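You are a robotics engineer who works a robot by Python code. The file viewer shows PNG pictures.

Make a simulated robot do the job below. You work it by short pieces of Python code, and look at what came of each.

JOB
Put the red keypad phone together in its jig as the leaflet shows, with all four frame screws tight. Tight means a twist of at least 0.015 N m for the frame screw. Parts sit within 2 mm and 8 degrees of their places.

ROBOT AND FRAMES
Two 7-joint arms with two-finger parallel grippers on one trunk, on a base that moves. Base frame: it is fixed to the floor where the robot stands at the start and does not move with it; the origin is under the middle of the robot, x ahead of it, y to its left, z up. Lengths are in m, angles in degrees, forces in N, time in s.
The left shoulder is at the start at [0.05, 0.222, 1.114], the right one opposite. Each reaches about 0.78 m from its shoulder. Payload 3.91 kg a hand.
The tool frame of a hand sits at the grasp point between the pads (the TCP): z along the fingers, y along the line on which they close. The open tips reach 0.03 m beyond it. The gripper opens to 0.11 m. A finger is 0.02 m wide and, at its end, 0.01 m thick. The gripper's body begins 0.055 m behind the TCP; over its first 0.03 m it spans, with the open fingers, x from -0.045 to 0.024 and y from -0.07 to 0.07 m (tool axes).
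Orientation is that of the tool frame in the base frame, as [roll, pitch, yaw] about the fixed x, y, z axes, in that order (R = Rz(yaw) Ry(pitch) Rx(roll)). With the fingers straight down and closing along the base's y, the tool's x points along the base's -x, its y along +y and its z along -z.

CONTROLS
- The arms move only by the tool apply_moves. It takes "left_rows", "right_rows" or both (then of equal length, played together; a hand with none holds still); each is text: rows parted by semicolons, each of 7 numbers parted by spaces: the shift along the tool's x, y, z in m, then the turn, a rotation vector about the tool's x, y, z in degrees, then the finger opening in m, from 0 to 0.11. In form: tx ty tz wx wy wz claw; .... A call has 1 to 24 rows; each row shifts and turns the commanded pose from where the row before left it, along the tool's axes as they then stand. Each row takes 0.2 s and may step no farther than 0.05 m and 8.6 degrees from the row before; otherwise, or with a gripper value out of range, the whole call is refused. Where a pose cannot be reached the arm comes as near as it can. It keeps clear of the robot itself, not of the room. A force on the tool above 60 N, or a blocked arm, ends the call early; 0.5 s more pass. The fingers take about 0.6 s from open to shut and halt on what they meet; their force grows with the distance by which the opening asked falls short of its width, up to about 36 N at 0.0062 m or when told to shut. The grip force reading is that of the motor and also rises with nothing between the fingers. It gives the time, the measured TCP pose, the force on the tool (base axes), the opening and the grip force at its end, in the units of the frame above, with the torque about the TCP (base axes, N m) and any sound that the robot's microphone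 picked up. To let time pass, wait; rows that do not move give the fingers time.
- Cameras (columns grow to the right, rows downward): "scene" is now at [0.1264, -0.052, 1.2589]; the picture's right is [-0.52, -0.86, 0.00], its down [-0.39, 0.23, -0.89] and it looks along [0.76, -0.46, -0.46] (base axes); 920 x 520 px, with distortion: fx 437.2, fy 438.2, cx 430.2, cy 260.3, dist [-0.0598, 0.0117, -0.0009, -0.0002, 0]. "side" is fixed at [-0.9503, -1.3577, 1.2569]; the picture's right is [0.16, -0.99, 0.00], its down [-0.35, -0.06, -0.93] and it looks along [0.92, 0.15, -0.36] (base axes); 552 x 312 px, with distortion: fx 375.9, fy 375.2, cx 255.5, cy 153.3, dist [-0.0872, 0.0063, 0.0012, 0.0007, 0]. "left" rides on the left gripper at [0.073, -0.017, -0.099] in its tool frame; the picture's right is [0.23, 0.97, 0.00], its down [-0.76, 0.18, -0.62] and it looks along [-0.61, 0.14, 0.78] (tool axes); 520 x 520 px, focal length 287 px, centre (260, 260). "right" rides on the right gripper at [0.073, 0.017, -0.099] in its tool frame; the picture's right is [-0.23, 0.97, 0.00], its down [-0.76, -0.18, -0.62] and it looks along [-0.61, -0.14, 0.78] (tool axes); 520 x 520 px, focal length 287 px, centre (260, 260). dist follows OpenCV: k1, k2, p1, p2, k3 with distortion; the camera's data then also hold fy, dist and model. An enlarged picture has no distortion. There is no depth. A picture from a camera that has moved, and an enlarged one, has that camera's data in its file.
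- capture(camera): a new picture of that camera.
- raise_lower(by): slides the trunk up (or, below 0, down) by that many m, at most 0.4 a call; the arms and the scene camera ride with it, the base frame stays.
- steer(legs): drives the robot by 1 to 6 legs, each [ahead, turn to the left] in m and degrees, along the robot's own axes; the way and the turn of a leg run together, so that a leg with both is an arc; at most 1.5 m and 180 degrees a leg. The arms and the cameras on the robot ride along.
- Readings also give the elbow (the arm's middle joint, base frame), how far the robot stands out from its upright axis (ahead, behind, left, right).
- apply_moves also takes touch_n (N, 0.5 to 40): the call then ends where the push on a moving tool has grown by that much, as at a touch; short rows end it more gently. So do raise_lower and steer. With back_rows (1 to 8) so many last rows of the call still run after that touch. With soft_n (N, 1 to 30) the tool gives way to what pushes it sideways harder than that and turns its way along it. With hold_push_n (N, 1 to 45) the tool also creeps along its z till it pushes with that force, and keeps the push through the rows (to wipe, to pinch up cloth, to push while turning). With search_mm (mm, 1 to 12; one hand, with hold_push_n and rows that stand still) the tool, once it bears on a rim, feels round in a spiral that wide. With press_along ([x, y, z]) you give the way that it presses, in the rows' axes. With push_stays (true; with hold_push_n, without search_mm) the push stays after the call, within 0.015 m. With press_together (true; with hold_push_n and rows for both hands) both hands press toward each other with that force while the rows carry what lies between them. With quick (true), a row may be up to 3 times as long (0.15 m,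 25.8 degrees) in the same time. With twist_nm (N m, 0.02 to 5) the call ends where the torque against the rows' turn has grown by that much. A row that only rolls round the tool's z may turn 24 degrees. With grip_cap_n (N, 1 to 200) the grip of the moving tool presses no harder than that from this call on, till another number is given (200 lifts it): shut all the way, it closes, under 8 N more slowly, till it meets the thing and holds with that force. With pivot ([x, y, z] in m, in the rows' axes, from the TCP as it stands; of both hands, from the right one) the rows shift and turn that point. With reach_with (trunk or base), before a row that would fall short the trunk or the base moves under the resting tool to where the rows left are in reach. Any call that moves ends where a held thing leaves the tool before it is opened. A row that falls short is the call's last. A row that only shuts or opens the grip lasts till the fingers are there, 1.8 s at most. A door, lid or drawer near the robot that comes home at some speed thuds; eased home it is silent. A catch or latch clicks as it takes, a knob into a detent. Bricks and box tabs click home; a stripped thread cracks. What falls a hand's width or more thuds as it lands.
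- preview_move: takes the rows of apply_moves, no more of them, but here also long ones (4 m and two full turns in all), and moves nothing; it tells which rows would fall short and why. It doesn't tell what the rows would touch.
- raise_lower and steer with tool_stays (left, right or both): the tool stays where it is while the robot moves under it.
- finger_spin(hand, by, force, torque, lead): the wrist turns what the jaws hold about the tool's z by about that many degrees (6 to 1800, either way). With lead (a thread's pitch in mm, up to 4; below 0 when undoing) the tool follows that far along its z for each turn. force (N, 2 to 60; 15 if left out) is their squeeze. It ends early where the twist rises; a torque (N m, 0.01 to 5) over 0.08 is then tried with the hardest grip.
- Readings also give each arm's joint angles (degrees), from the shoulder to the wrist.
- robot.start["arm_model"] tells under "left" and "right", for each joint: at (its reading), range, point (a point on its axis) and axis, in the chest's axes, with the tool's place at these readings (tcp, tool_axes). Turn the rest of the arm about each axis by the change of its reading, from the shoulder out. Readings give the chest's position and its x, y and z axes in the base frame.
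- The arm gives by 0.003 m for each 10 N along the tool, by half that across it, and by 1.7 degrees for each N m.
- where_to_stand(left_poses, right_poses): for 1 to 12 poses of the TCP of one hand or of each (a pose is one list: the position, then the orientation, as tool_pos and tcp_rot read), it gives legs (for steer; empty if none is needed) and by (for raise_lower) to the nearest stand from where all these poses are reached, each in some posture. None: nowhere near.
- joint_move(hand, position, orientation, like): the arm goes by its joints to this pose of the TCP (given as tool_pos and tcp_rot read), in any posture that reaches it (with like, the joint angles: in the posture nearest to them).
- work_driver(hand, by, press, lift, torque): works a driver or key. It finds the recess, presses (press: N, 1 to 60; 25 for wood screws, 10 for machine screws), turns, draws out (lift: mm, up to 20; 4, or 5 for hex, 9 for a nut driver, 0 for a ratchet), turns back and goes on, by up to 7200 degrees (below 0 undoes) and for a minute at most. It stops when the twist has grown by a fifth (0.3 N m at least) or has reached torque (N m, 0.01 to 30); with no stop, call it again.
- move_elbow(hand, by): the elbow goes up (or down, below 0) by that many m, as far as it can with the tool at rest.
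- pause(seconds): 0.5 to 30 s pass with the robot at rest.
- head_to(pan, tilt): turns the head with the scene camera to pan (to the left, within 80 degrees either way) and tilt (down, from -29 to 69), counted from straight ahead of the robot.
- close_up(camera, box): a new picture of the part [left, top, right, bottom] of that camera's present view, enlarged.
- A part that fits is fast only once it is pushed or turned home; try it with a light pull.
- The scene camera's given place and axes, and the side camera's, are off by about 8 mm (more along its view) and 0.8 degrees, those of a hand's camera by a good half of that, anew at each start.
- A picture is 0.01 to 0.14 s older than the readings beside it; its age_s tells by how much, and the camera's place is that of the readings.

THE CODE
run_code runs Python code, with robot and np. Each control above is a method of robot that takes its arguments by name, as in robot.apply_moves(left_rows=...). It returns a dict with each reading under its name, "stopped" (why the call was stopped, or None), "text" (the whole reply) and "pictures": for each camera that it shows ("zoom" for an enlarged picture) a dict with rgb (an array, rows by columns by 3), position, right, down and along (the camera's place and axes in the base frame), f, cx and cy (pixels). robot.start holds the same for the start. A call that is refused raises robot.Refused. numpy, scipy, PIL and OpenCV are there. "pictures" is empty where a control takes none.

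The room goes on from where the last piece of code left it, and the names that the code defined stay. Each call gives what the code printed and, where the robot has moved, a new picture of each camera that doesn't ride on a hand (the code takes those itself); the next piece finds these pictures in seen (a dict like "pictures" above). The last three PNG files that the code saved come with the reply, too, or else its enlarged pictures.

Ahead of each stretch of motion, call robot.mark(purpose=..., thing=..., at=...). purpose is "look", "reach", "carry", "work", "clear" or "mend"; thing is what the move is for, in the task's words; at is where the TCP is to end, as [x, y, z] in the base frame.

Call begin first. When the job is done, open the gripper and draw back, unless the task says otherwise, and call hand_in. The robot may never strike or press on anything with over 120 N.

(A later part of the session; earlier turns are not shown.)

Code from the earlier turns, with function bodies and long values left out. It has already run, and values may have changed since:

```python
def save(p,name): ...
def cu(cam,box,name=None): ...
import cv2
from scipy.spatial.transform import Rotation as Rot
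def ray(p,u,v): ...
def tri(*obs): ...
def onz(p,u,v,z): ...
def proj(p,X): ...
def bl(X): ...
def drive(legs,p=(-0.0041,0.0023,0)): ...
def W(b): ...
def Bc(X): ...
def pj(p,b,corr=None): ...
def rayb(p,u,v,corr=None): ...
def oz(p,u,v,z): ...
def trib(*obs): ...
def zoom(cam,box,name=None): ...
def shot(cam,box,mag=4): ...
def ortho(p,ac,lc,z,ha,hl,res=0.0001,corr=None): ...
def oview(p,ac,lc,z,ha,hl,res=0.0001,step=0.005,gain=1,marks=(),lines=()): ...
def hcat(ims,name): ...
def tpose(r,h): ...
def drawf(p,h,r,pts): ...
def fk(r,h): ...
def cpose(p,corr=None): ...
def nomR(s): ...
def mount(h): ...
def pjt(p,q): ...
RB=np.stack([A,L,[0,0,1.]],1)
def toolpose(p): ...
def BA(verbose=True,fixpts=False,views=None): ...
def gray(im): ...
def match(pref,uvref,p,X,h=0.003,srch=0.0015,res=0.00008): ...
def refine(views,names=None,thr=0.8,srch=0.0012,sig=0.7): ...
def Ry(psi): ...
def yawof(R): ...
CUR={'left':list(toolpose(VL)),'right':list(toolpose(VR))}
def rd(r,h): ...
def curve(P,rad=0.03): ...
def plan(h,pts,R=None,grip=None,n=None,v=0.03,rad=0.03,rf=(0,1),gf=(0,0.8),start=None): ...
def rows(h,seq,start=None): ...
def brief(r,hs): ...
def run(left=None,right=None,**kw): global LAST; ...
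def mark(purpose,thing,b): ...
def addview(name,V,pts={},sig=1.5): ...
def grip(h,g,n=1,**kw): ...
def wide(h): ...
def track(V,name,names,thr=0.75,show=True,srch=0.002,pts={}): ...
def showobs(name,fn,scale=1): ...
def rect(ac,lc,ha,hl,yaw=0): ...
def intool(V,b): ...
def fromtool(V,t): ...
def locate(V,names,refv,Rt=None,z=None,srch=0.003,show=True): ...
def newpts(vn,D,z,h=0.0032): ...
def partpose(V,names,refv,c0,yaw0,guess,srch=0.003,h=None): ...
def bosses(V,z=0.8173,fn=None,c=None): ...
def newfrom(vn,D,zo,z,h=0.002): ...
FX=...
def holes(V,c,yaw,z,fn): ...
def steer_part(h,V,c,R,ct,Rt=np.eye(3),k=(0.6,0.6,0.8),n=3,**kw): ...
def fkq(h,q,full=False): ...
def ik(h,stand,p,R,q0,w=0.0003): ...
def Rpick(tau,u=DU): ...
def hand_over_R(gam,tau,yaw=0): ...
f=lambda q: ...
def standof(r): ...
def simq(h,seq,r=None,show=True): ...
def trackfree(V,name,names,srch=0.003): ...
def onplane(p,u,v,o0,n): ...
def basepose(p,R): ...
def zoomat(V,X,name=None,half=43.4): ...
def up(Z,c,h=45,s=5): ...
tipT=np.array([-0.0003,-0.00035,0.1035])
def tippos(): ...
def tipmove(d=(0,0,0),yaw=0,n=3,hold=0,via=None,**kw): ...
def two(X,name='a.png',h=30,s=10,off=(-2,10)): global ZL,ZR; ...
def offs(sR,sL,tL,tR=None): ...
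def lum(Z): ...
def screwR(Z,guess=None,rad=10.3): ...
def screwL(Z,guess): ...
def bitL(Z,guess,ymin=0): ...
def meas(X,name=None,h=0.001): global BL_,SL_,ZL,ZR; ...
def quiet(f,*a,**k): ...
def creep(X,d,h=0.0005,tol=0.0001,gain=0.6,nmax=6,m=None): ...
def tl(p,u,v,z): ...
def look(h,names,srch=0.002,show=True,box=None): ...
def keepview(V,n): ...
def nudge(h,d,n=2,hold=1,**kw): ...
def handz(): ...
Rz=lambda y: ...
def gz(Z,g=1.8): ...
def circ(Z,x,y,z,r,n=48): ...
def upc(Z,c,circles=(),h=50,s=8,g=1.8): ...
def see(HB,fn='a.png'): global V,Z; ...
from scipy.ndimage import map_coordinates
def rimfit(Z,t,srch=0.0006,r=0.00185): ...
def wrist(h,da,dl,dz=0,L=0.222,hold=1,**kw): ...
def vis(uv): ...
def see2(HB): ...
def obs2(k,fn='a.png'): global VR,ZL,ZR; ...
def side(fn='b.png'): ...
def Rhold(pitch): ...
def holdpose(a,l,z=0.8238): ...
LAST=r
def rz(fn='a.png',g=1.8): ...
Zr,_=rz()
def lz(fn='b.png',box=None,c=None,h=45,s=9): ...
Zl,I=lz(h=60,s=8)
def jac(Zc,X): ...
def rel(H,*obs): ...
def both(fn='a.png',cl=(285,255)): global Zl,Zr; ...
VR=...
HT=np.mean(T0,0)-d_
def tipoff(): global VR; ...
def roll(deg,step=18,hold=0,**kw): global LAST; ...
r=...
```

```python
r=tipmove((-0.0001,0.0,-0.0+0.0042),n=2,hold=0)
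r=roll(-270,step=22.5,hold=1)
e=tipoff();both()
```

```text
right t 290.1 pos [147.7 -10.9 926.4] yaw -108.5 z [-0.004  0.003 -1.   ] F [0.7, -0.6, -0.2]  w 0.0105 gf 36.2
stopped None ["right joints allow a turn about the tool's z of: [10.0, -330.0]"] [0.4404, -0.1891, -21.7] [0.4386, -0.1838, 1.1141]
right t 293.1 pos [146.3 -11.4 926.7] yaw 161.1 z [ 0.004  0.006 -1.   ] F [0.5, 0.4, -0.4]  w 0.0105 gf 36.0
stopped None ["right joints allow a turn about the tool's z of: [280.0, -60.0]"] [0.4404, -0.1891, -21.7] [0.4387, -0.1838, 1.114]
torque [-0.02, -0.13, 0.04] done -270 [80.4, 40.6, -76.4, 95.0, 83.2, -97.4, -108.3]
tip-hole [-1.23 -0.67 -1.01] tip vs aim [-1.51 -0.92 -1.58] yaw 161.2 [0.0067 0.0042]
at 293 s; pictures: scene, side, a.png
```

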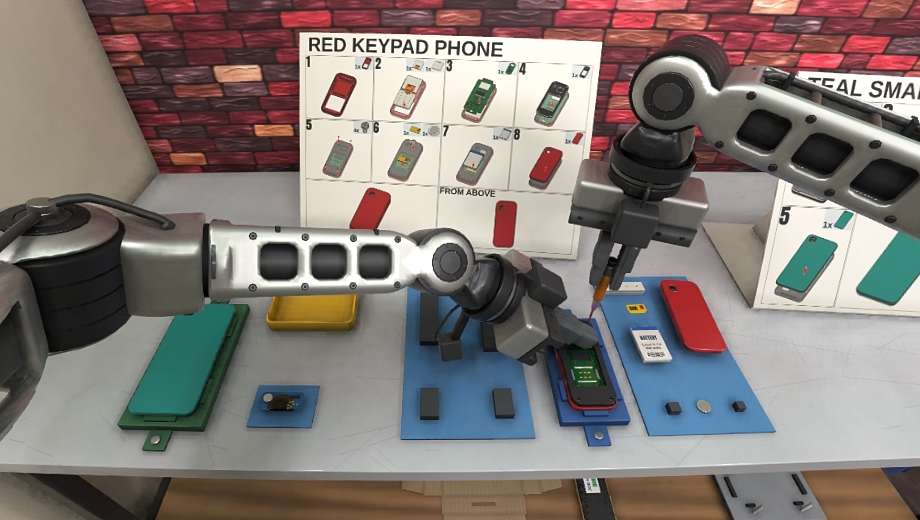

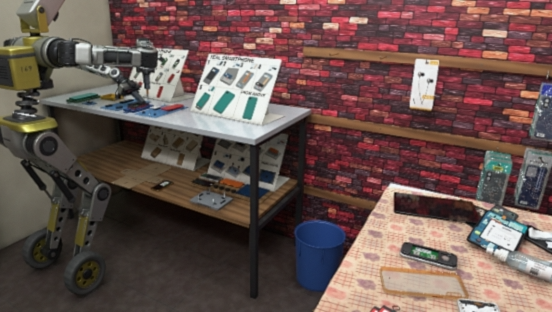

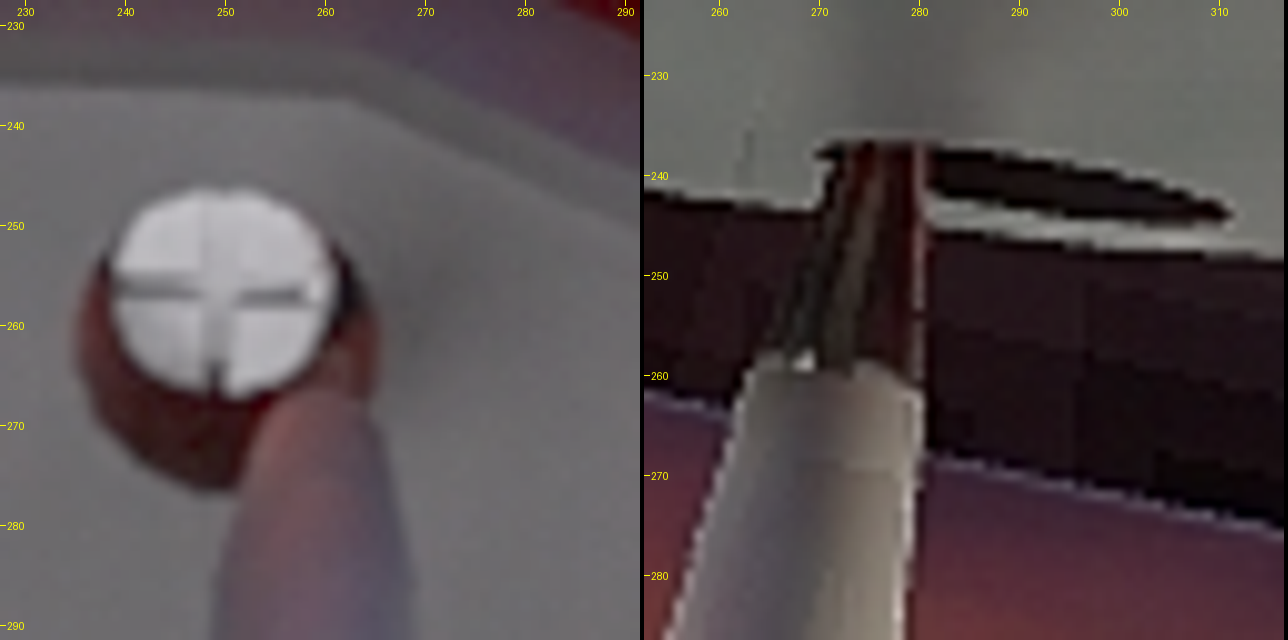

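```python
tipP=np.array([-0.00105,0.00013,0.1035])
def roll(deg,step=18,hold=0,**kw):
    "turn the driver about its tip, clockwise from above for deg>0"
    global LAST
    n=int(np.ceil(abs(deg)/step));txt='; '.join(['0 0 0 0 0 %.3f 0'%(deg/n)]*n+['0 0 0 0 0 0 0']*hold)
    p,R=CUR['right'];t0=p+R@tipP
    r=robot.apply_moves(right_rows=txt,pivot=[float(x) for x in tipP],**kw);LAST=r
    done=deg
    if r['stopped']:done=(yawof(R)-yawof(rd(r,'right')[1])-deg/2+180)%360-180+deg/2
    Rn=R@Rot.from_euler('z',done,degrees=True).as_matrix();CUR['right']=[t0-Rn@tipP,Rn]
    rep(r,'roll %.0f'%done);return r
def rep(r,tag=''):
    F=r.get('right_mean force') or r['right_wrist_force']
    print(tag,'t',r['t'],'F',(RB.T@np.array(F)).round(1),'T',r['right_torque'],'q',r['right_joint angles'][5:],r['stopped'],[l for l in r['text'].split('\n') if 'sound' in l or 'heard' in l])
def shift(d,n=1,hold=1,**kw):
    global LAST
    p,R=CUR['right'];q=R.T@np.array(d)/n
    r=robot.apply_moves(right_rows='; '.join(['%.5f %.5f %.5f 0 0 0 0'%tuple(q)]*n+['0 0 0 0 0 0 0']*hold),**kw);LAST=r
    CUR['right']=[p+np.array(d),R];rep(r,'shift %s'%(np.array(d)*1000).round(2));return r
def visR(uv):
    u,v=uv[...,0],uv[...,1]
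    hw=np.interp(v,[259,262,268,275,285,300],[0,3.5,7,9.5,11.5,12.5])
    return ~((v>259)&(np.abs(u-260+(v-262)*0.03)<hw))
def rimR(Z,t,srch=0.0012,r=0.00185):
    im=Z['rgb'].astype(float);red=cv2.GaussianBlur((im[...,0]+3)/(im.sum(-1)+9),(0,0),0.7)
    c0=np.array(t,float)
    for s_,st in((srch,0.0001),(0.00012,0.00002)):
        best=(-9,None)
        for dx in np.arange(-s_,s_+1e-9,st):
            for dy in np.arange(-s_,s_+1e-9,st):
                a=circ(Z,c0[0]+dx,c0[1]+dy,c0[2],r-0.00016,90);b=circ(Z,c0[0]+dx,c0[1]+dy,c0[2],r+0.00016,90);m=visR(a)&visR(b)
                if m.sum()<20:continue
                d=map_coordinates(red,a[m].T[::-1],order=1)-map_coordinates(red,b[m].T[::-1],order=1)
                s=np.clip(d,-0.2,0.2).sum()/np.sqrt(m.sum())
                if s>best[0]:best=(s,c0+[dx,dy,0])
        c0=best[1]
    return c0,best[0]
def meas(fn='a.png',show=True):
    "tip minus hole centre, bench axes; the hole by its rim in the right camera"
    global VR,Zr,Zl,PICS
    VR=look('right',FX,srch=0.003,show=False);q,Q=toolpose(VR);Zr,_=rz(None)
    th_=intool(VR,HT);c,s=rimR(Zr,th_)
    tipV=tl(Zr,260,262.3,tipT[2]);e=Q@(tipV-c)
    print('  tip-hole',(e*1000).round(2),'score %.2f'%s,'hole moved',((Q@(c-th_))[:2]*1000).round(2),'yaw %.1f'%yawof(Q),'vs aim',((q+Q@tipT-CUR['right'][0]-CUR['right'][1]@tipP)*1000).round(2))
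    I=upc(Zr,(260,264),[(*c,0.00185)],h=26,s=8);PICS.append(I)
    if fn:hcat(PICS[-3:],fn)
    return e
PICS=[]
e=meas()
r=shift((-e[0]*0.9,-e[1]*0.9,0));e=meas()
```

```text
tip-hole [-0.99 -0.68 -0.98] score 0.59 hole moved [-0.32 -0.06] yaw 161.1 vs aim [-0.64 -0.71 -1.56]
shift [0.89 0.61 0.  ] t 293.9 F [-0.4 -0.6 -0.6] T [-0.03, 0.01, 0.02] q [-97.7, -109.0] None []
  tip-hole [-0.31 -0.54 -0.54] score 0.65 hole moved [-0.27  0.01] yaw 161.6 vs aim [-0.81 -1.12 -1.12]
at 294 s; pictures: scene, side, a.png
```

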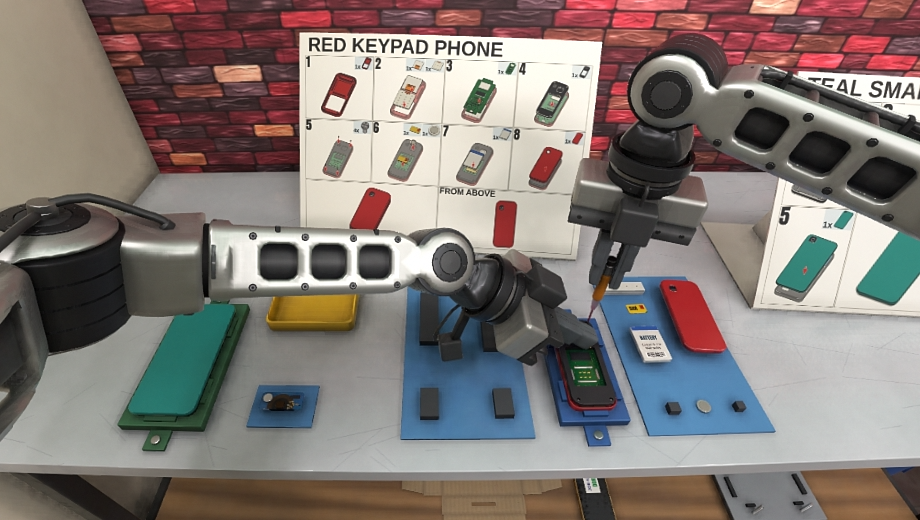

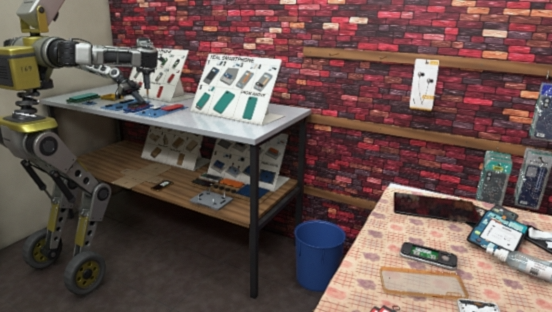

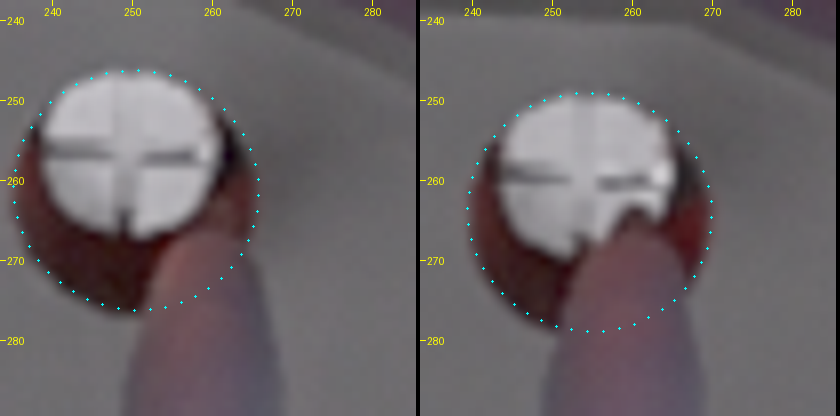

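```python
def centre(goal=(0,0),zt=-0.0012,tol=0.0003,tries=5,e=None):
    e=meas(None) if e is None else e
    for i in range(tries):
        d=np.r_[np.array(goal)-e[:2],zt-e[2]]
        if np.linalg.norm(d[:2])<tol and abs(d[2])<0.0005:break
        shift(d*[0.7,0.7,0.8]);e=meas(None)
    hcat(PICS[-3:],'a.png');return e
e=centre((0,0.00012),e=e)
```

```text
shift [ 0.22  0.46 -0.53] t 294.4 F [ 0.3  0.6 -0.1] T [0.01, 0.0, 0.01] q [-97.6, -108.8] None []
  tip-hole [-0.52  0.57 -1.23] score 0.71 hole moved [-0.22 -0.03] yaw 161.5 vs aim [-1.19 -0.51 -1.28]
shift [ 0.37 -0.31  0.03] t 294.9 F [ 0.6 -0.5  0.5] T [0.0, -0.01, -0.01] q [-97.6, -109.0] None []
  tip-hole [ 0.04 -0.14 -1.2 ] score 0.70 hole moved [-0.34  0.01] yaw 161.6 vs aim [-1.1  -0.87 -1.28]
at 295 s; pictures: scene, side, a.png
```

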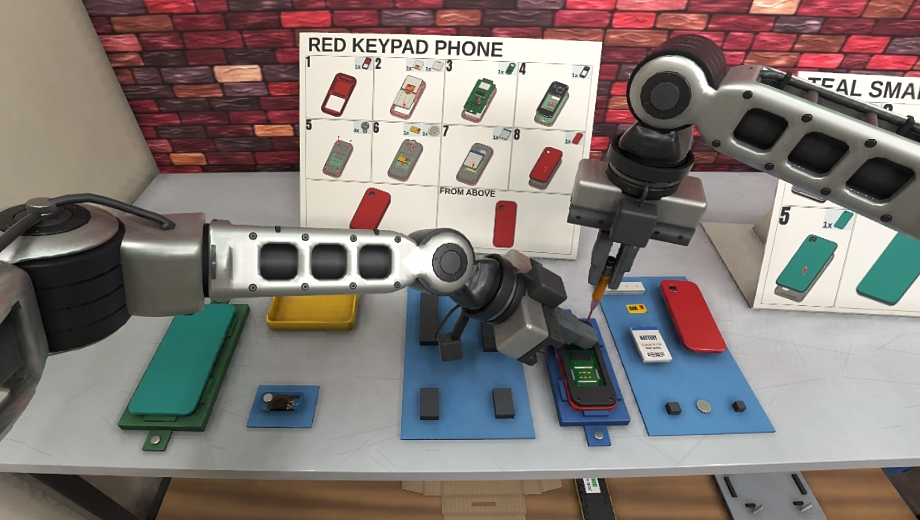

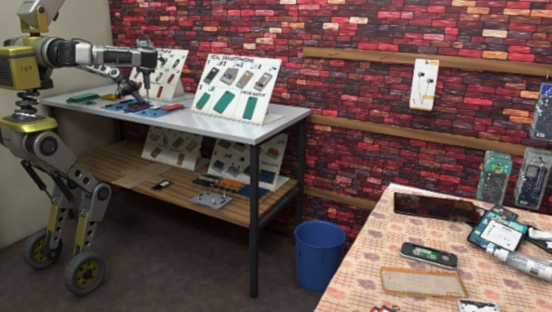

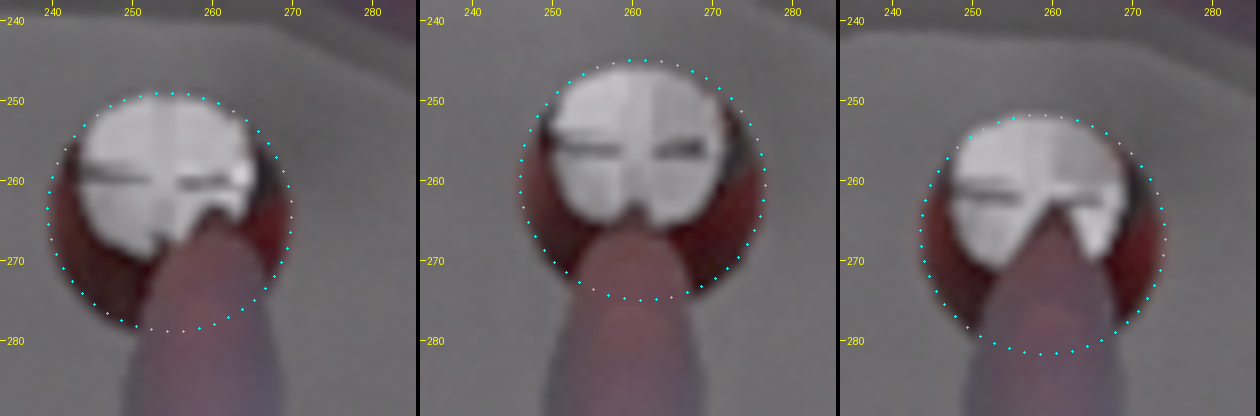

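```python
r=shift((0,0.0001,-0.0042),n=4,hold=2);e=meas()
```

```text
shift [ 0.   0.1 -4.2] t 296.2 F [ 0.3 -0.4  5.4] T [-0.08, 0.11, 0.0] q [-97.4, -109.0] None []
  tip-hole [ 0.83 -0.08 -2.6 ] score 0.71 hole moved [-0.43  0.04] yaw 161.5 vs aim [-0.41 -0.88  1.53]
at 298 s; pictures: scene, side, a.png
```

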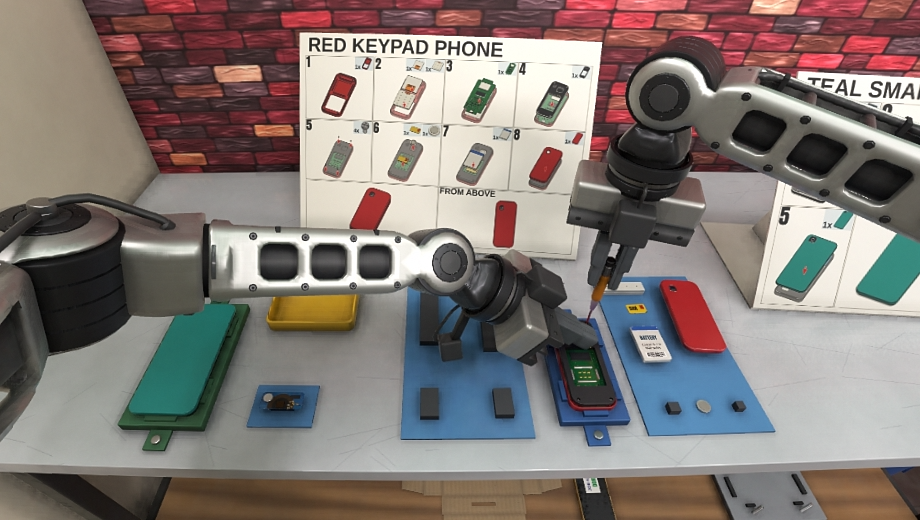

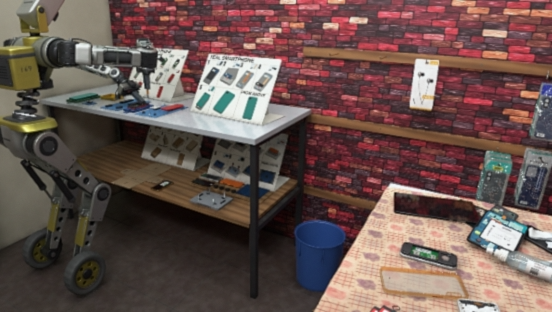

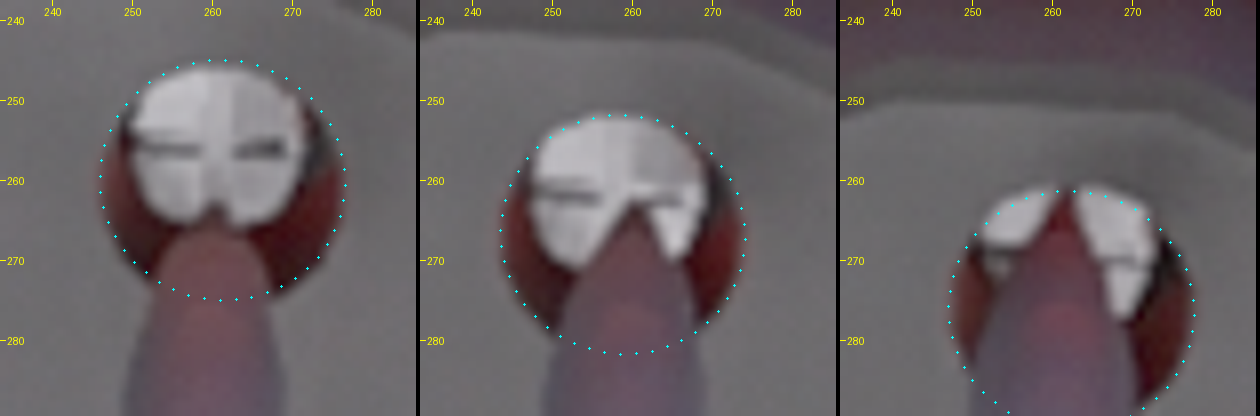

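```python
r=shift((-0.0007,0.0001,0.002),n=2,hold=1);e=meas()
```

```text
shift [-0.7  0.1  2. ] t 299.0 F [0.9 0.1 2.4] T [-0.02, -0.03, 0.0] q [-97.5, -108.9] None []
  tip-hole [ 0.62 -0.03 -2.23] score 0.75 hole moved [-0.37  0.04] yaw 161.5 vs aim [ 0.15 -0.92 -0.11]
at 299 s; pictures: scene, side, a.png
```

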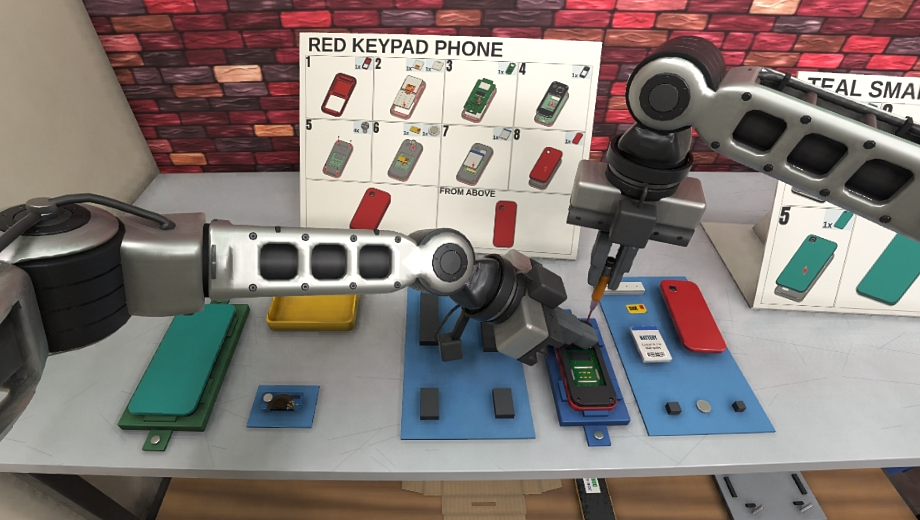

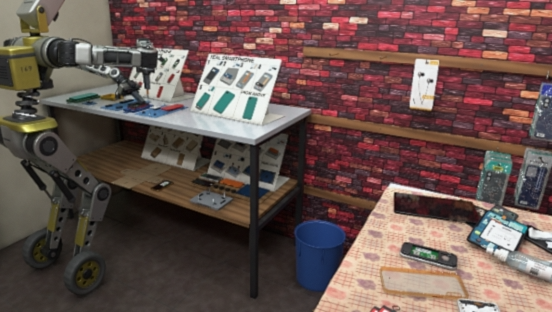

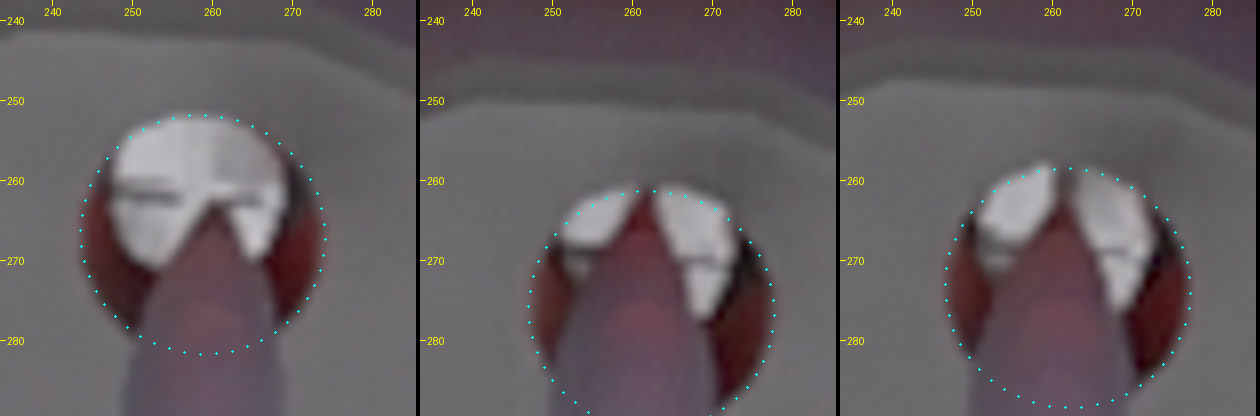

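```python
r=roll(90,step=18,hold=2,twist_nm=0.03);e=meas()
```

```text
roll 90 t 301.1 F [ 0.3 -0.1  2.6] T [-0.05, -0.03, -0.01] q [-99.8, -18.7] None []
  tip-hole [-0.43 -0.05 -1.83] score 0.69 hole moved [-0.13  0.32] yaw 71.4 vs aim [-0.68 -0.81  0.29]
at 301 s; pictures: scene, side, a.png
```

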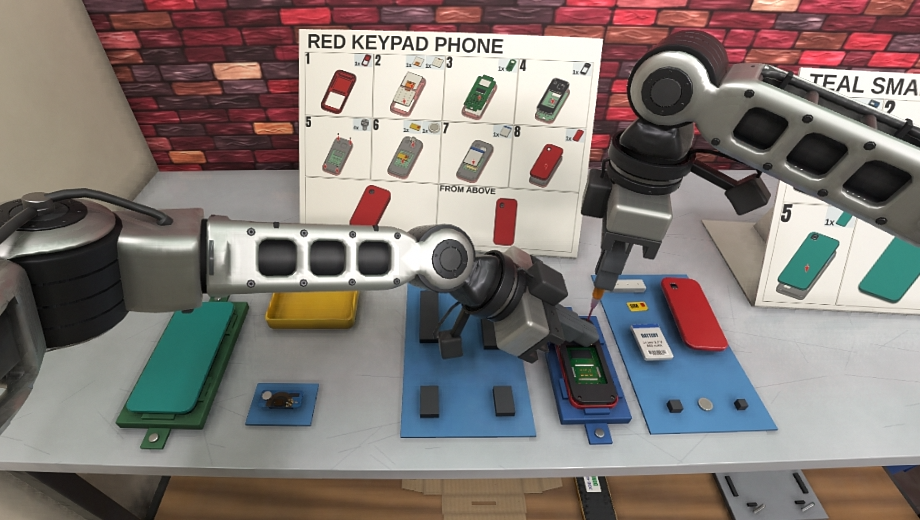

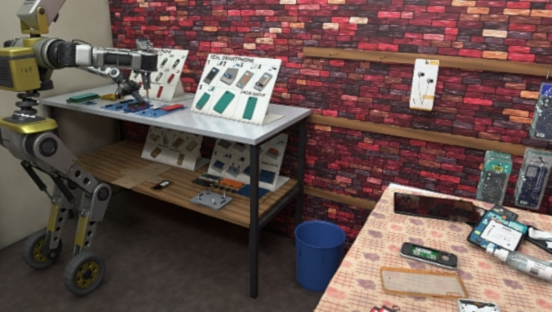

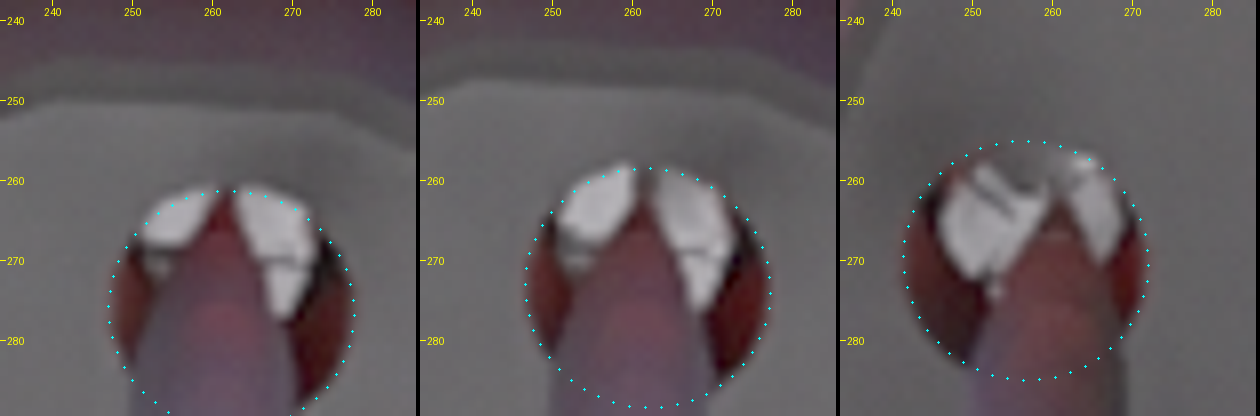

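```python
r=shift((0.0005,0.00005,-0.0012),n=2,hold=0)
r=roll(45,step=9,hold=2,twist_nm=0.03);e=meas()
r=shift((0,0,-0.0015),n=2,hold=2);e=meas()
```

```text
shift [ 0.5   0.05 -1.2 ] t 301.8 F [-0.4 -0.3  6.7] T [0.0, 0.13, -0.01] q [-99.9, -18.8] None []
roll 45 t 303.6 F [-0.6  0.1  5.5] T [0.07, 0.05, -0.01] q [-100.4, 26.0] None []
  tip-hole [-0.17  0.33 -2.45] score 0.87 hole moved [0.19 0.12] yaw 26.3 vs aim [-0.68 -0.71  0.87]
shift [ 0.   0.  -1.5] t 304.5 F [-0.5 -0.1  7.9] T [0.07, 0.07, 0.02] q [-100.4, 26.1] None []
  tip-hole [-0.19  0.36 -2.46] score 0.87 hole moved [0.19 0.07] yaw 26.3 vs aim [-0.7  -0.72  2.37]
at 305 s; pictures: scene, side, a.png
```

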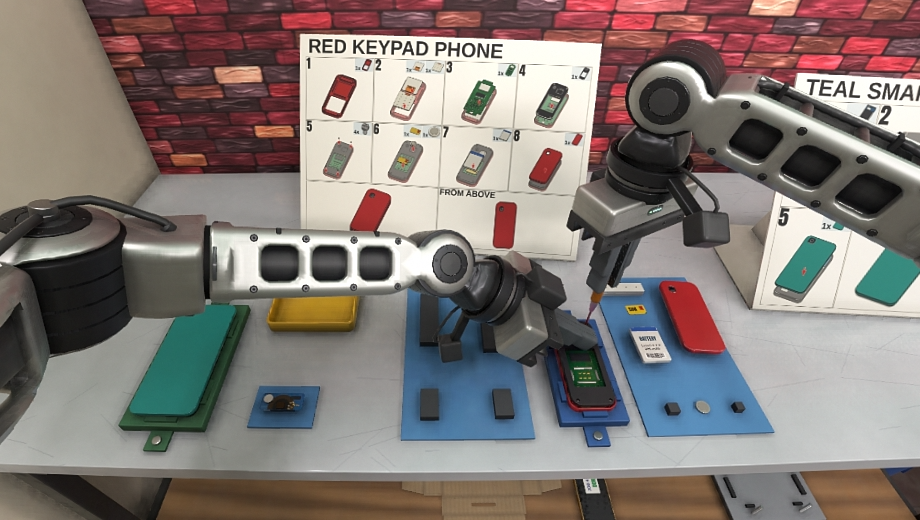

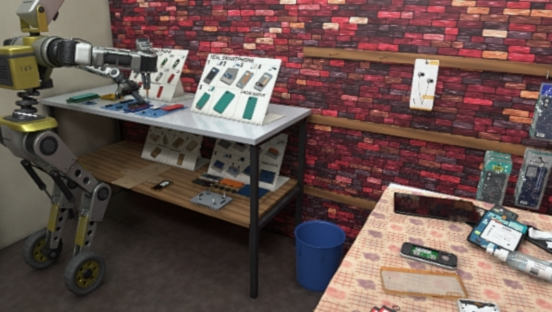

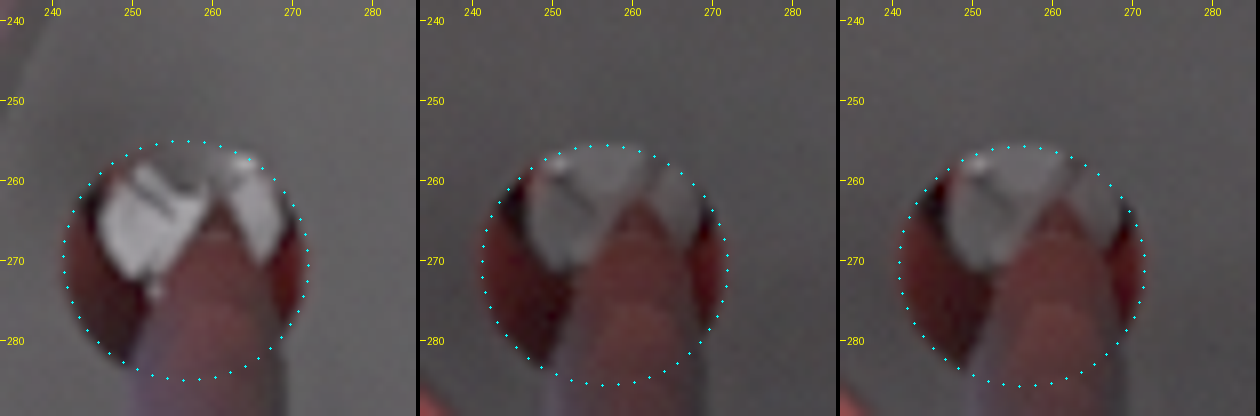

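```python
r=roll(135,step=15,hold=2,twist_nm=0.03);e=meas()
r=shift((0,0,0.0055),n=3,hold=1);e=meas()
both('b.png')
```

```text
roll 135 t 306.8 F [-0.1 -0.9  8. ] T [-0.12, 0.01, -0.01] q [-105.5, 159.7] None []
  tip-hole [ 0.42  0.29 -2.63] score 0.83 hole moved [-0.1  -0.49] yaw -108.5 vs aim [-0.44 -1.17  2.19]
shift [0.  0.  5.5] t 307.7 F [-1.  -0.4 -1.1] T [0.01, 0.0, -0.01] q [-105.7, 159.8] None []
  tip-hole [-0.34  0.81 -1.6 ] score 0.77 hole moved [-0.08 -0.44] yaw -108.5 vs aim [-1.18 -0.6  -2.28]
at 308 s; pictures: scene, side, a.png, b.png
```

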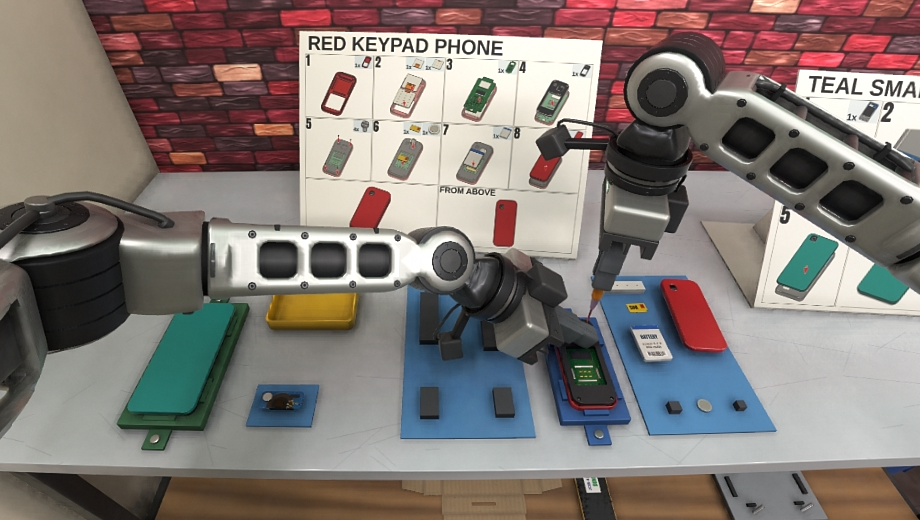

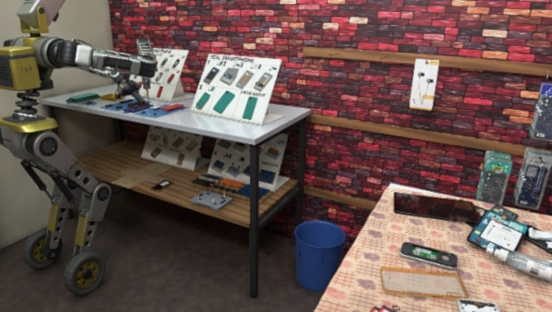

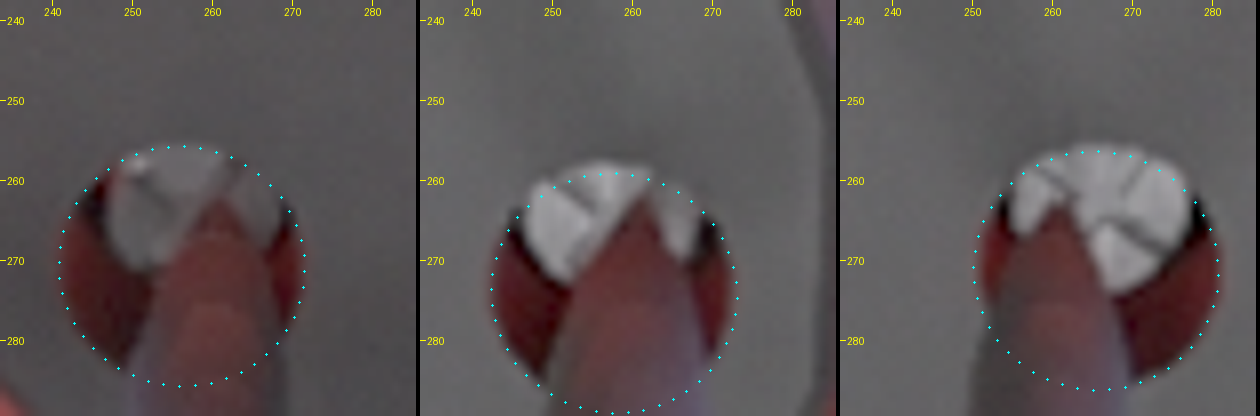

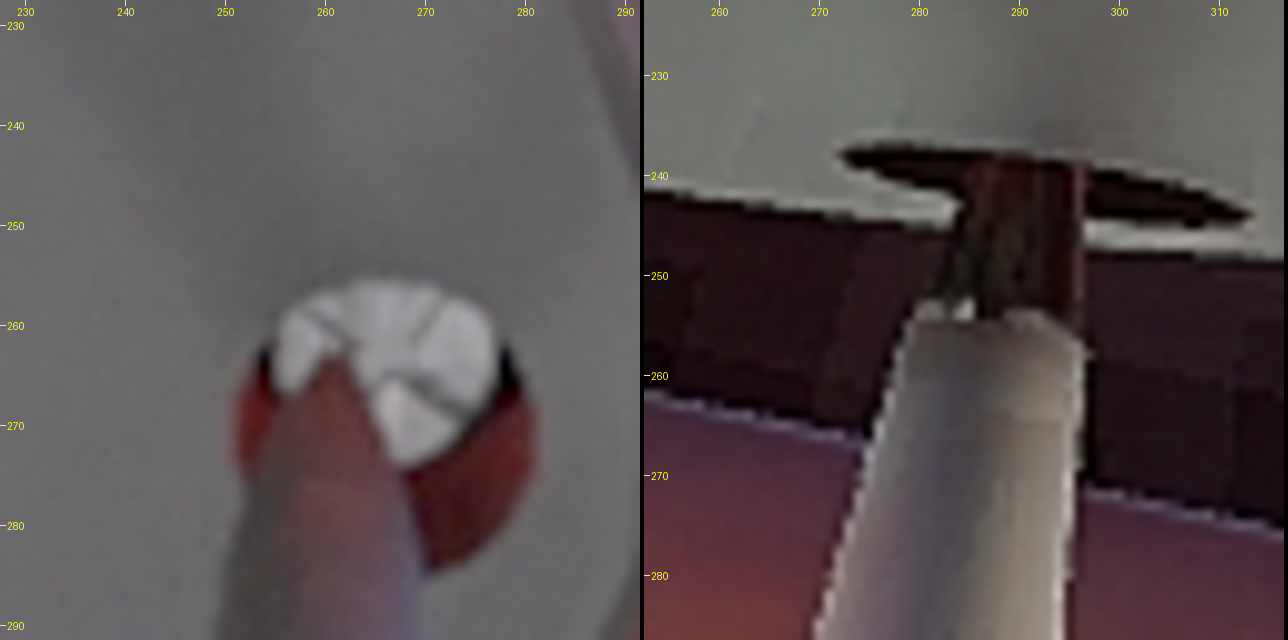

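```python
r=shift((0.0002,-0.0004,0.0006),n=1,hold=0)
r=roll(-293,step=23,hold=1)
e=centre((0,0.0001),zt=-0.0015)
```

```text
shift [ 0.2 -0.4  0.6] t 308.0 F [-0.2  0.7 -0.1] T [-0.01, 0.01, -0.01] q [-105.7, 159.8] None []
roll -293 t 311.2 F [ 0.5 -0.2  0.6] T [-0.01, 0.0, 0.01] q [-97.7, -131.8] None []
  tip-hole [ 0.24  0.38 -0.12] score 0.69 hole moved [-0.3 -0. ] yaw -175.4 vs aim [-0.9  -0.19 -1.39]
shift [-0.17 -0.19 -1.11] t 311.9 F [ 0.1 -0.4 -0.5] T [0.01, -0.01, 0.03] q [-97.6, -131.7] None []
  tip-hole [-0.09 -0.03 -1.29] score 0.66 hole moved [-0.38 -0.01] yaw -175.5 vs aim [-1.14 -0.41 -1.46]
at 312 s; pictures: scene, side, a.png
```

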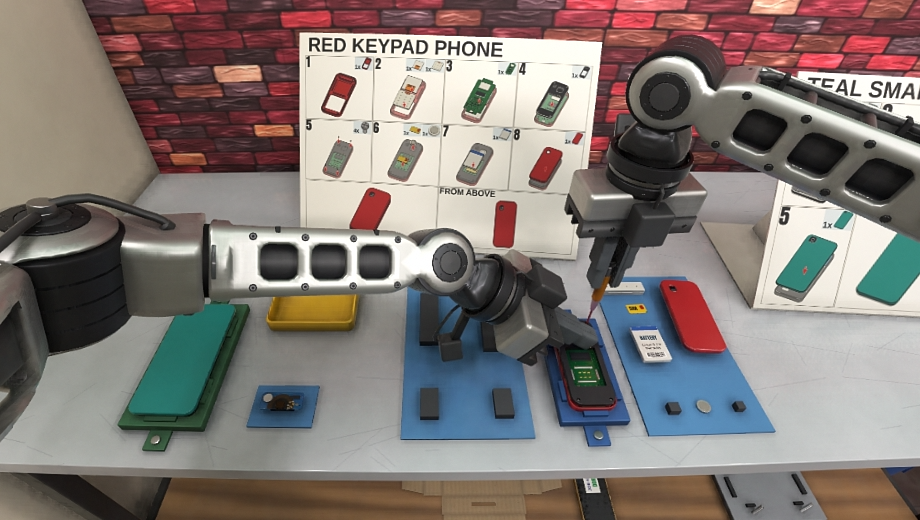

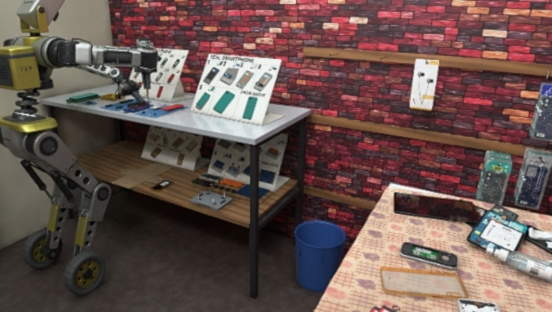

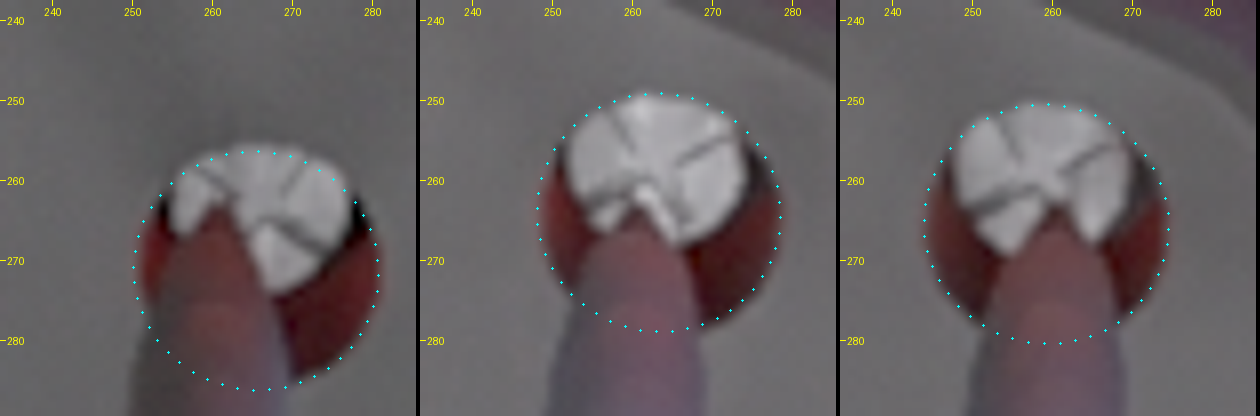

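```python
r=shift((0,0.00005,-0.0014),n=2,hold=1);e=meas()
if np.linalg.norm(e[:2]-[0,0.0001])<0.00035:
    r=shift((0,0,-0.0045),n=2,hold=2);e=meas()
```

```text
shift [ 0.    0.05 -1.4 ] t 312.7 F [0.2 0.4 0.1] T [-0.02, 0.0, -0.01] q [-97.5, -131.7] None []
  tip-hole [-0.05 -0.12 -2.26] score 0.69 hole moved [-0.36 -0.01] yaw -175.5 vs aim [-1.08 -0.54 -1.03]
shift [ 0.   0.  -4.5] t 313.6 F [-0.7 -1.1  8.3] T [-0.07, 0.15, -0.02] q [-97.5, -131.7] None []
  tip-hole [ 0.01  0.   -2.82] score 0.73 hole moved [-0.4  -0.03] yaw -175.5 vs aim [-1.06 -0.44  2.91]
at 314 s; pictures: scene, side, a.png
```

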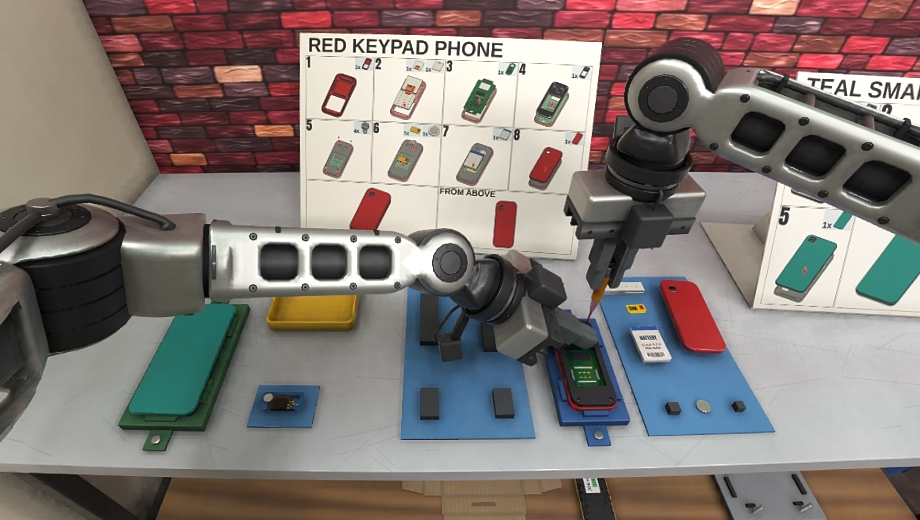

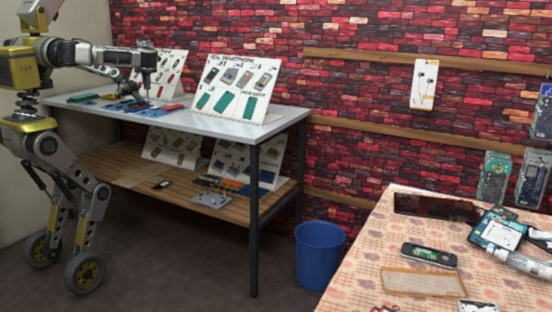

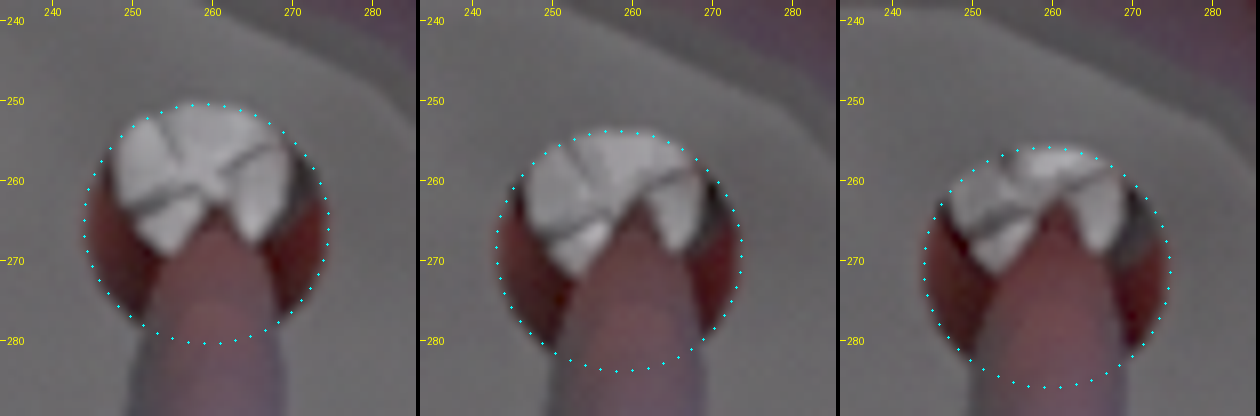

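```python
for i in range(2):
    r=roll(146,step=12.5,hold=0,twist_nm=0.022);e=meas()
    if r['stopped']:break
```

```text
roll 146 t 317.7 F [-0.3  0.2  8.7] T [0.03, 0.04, 0.01] q [-100.8, 13.7] None []
  tip-hole [-0.05  0.15 -2.24] score 0.80 hole moved [0.11 0.24] yaw 38.6 vs aim [-0.65 -0.21  3.49]
roll 146 t 320.5 F [-0.8 -0.6  8.4] T [-0.08, 0.12, -0.01] q [-105.9, 158.4] None []
  tip-hole [ 0.26  0.17 -2.65] score 0.83 hole moved [ 0.02 -0.34] yaw -107.3 vs aim [-0.51 -0.59  3.08]
at 320 s; pictures: scene, side, a.png
```

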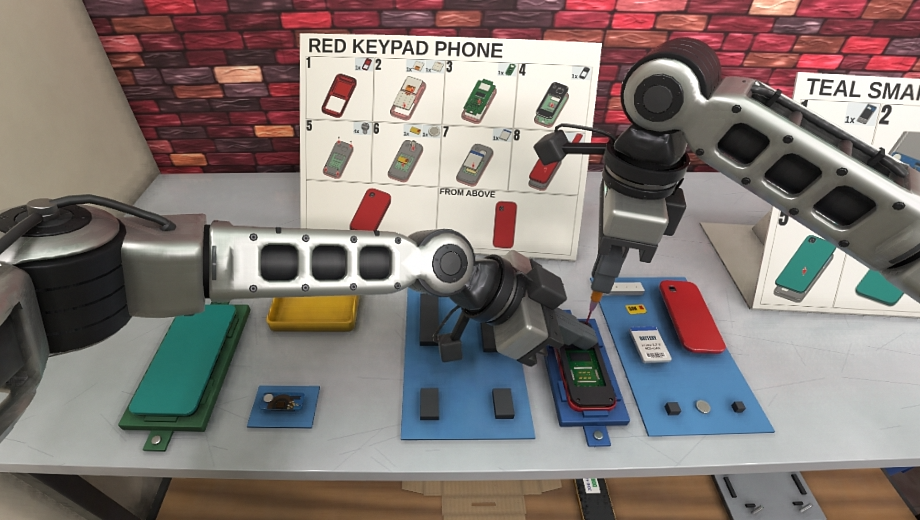

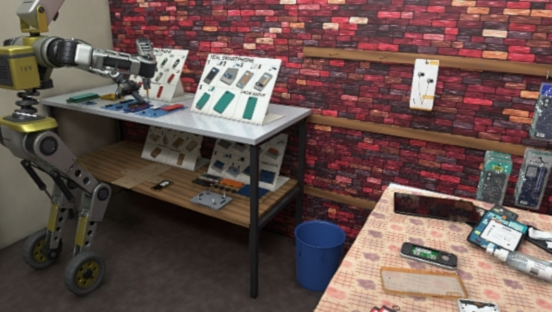

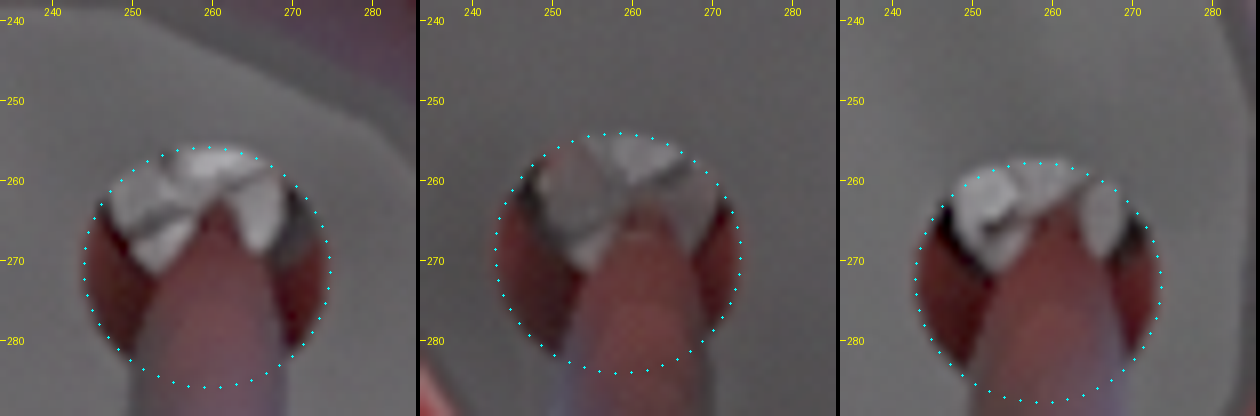

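```python
def headR(Z,c,r=0.0013):
    "centre of the screw head as seen on the rim's plane; lower arc against the dark wall"
    im=cv2.GaussianBlur(Z['rgb'][...,1].astype(float),(0,0),0.6);c0=np.array(c,float)+[0.0007,0,0];im=np.log(im+8)
    for s_,st in((0.0007,0.00007),(0.00008,0.00001)):
        best=(-9e9,None)
        for dx in np.arange(-s_,s_+1e-9,st):
            for dy in np.arange(-s_,s_+1e-9,st):
                a=circ(Z,c0[0]+dx,c0[1]+dy,c0[2],r-0.00015,90);b=circ(Z,c0[0]+dx,c0[1]+dy,c0[2],r+0.00015,90)
                t_=np.linspace(0,2*np.pi,90,endpoint=False)
                ins=np.hypot(c0[0]+dx+(r+0.0002)*np.cos(t_)-c[0],c0[1]+dy+(r+0.0002)*np.sin(t_)-c[1])<0.0018
                m=visR(a)&visR(b)&ins
                if m.sum()<10:continue
                d=map_coordinates(im,a[m].T[::-1],order=1)-map_coordinates(im,b[m].T[::-1],order=1)
                s=d.sum()/np.sqrt(m.sum())
                if s>best[0]:best=(s,c0+[dx,dy,0])
        c0=best[1]
    return c0
HEADS=[]
def meas(fn='a.png',head=True):
    "tip minus hole centre, bench axes; the hole by its rim in the right camera"
    global VR,Zr,Zl,PICS,RIM
    VR=look('right',FX,srch=0.003,show=False);q,Q=toolpose(VR);Zr,_=rz(None)
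    th_=intool(VR,HT);c,s=rimR(Zr,th_);RIM=c
    tipV=tl(Zr,260,262.3,tipT[2]);e=Q@(tipV-c)
    hc=headR(Zr,c,0.00127);cam=mount('right')[0];ray=Q@((c-cam)/(c-cam)[2]);off=Q@(hc-c);HEADS.append((off[:2],ray[:2]))
    D=-(off[:2]-HOFF)@ray[:2]/(ray[:2]@ray[:2])
    print('  tip-hole',(e*1000).round(2),'sc %.2f'%s,'hole moved',((Q@(c-th_))[:2]*1000).round(2),'yaw %.1f'%yawof(Q),'vs aim',((q+Q@tipT-CUR['right'][0]-CUR['right'][1]@tipP)*1000).round(2),'head depth %.2f'%(D*1000),'off',((off[:2]+D*ray[:2])*1000).round(2))
    I=upc(Zr,(260,264),[(*c,0.00185),(*hc,0.00127)],h=26,s=8);PICS.append(I)
    if fn:hcat(PICS[-3:],fn)
    return e
HOFF=np.array([0.00003,0.00013])
r=shift((0,0,0.0066),n=3,hold=1);e=meas()
r=roll(-270,step=23,hold=1);e=meas()
```

```text
shift [0.  0.  6.6] t 321.5 F [-0.1 -0.  -0.8] T [-0.01, -0.03, 0.01] q [-106.2, 158.6] None []
  tip-hole [ 0.07  0.05 -0.94] sc 0.72 hole moved [ 0.09 -0.38] yaw -107.5 vs aim [-0.63 -0.76 -1.8 ] head depth 2.01 off [0.04 0.13]
roll -270 t 324.6 F [ 0.2 -0.1 -0.3] T [0.01, 0.03, -0.01] q [-97.4, -109.7] None []
  tip-hole [ 0.77 -0.41 -0.8 ] sc 0.65 hole moved [-0.39  0.08] yaw 162.2 vs aim [-0.26 -0.77 -1.67] head depth 2.06 off [0.01 0.11]
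at 325 s; pictures: scene, side, a.png
```

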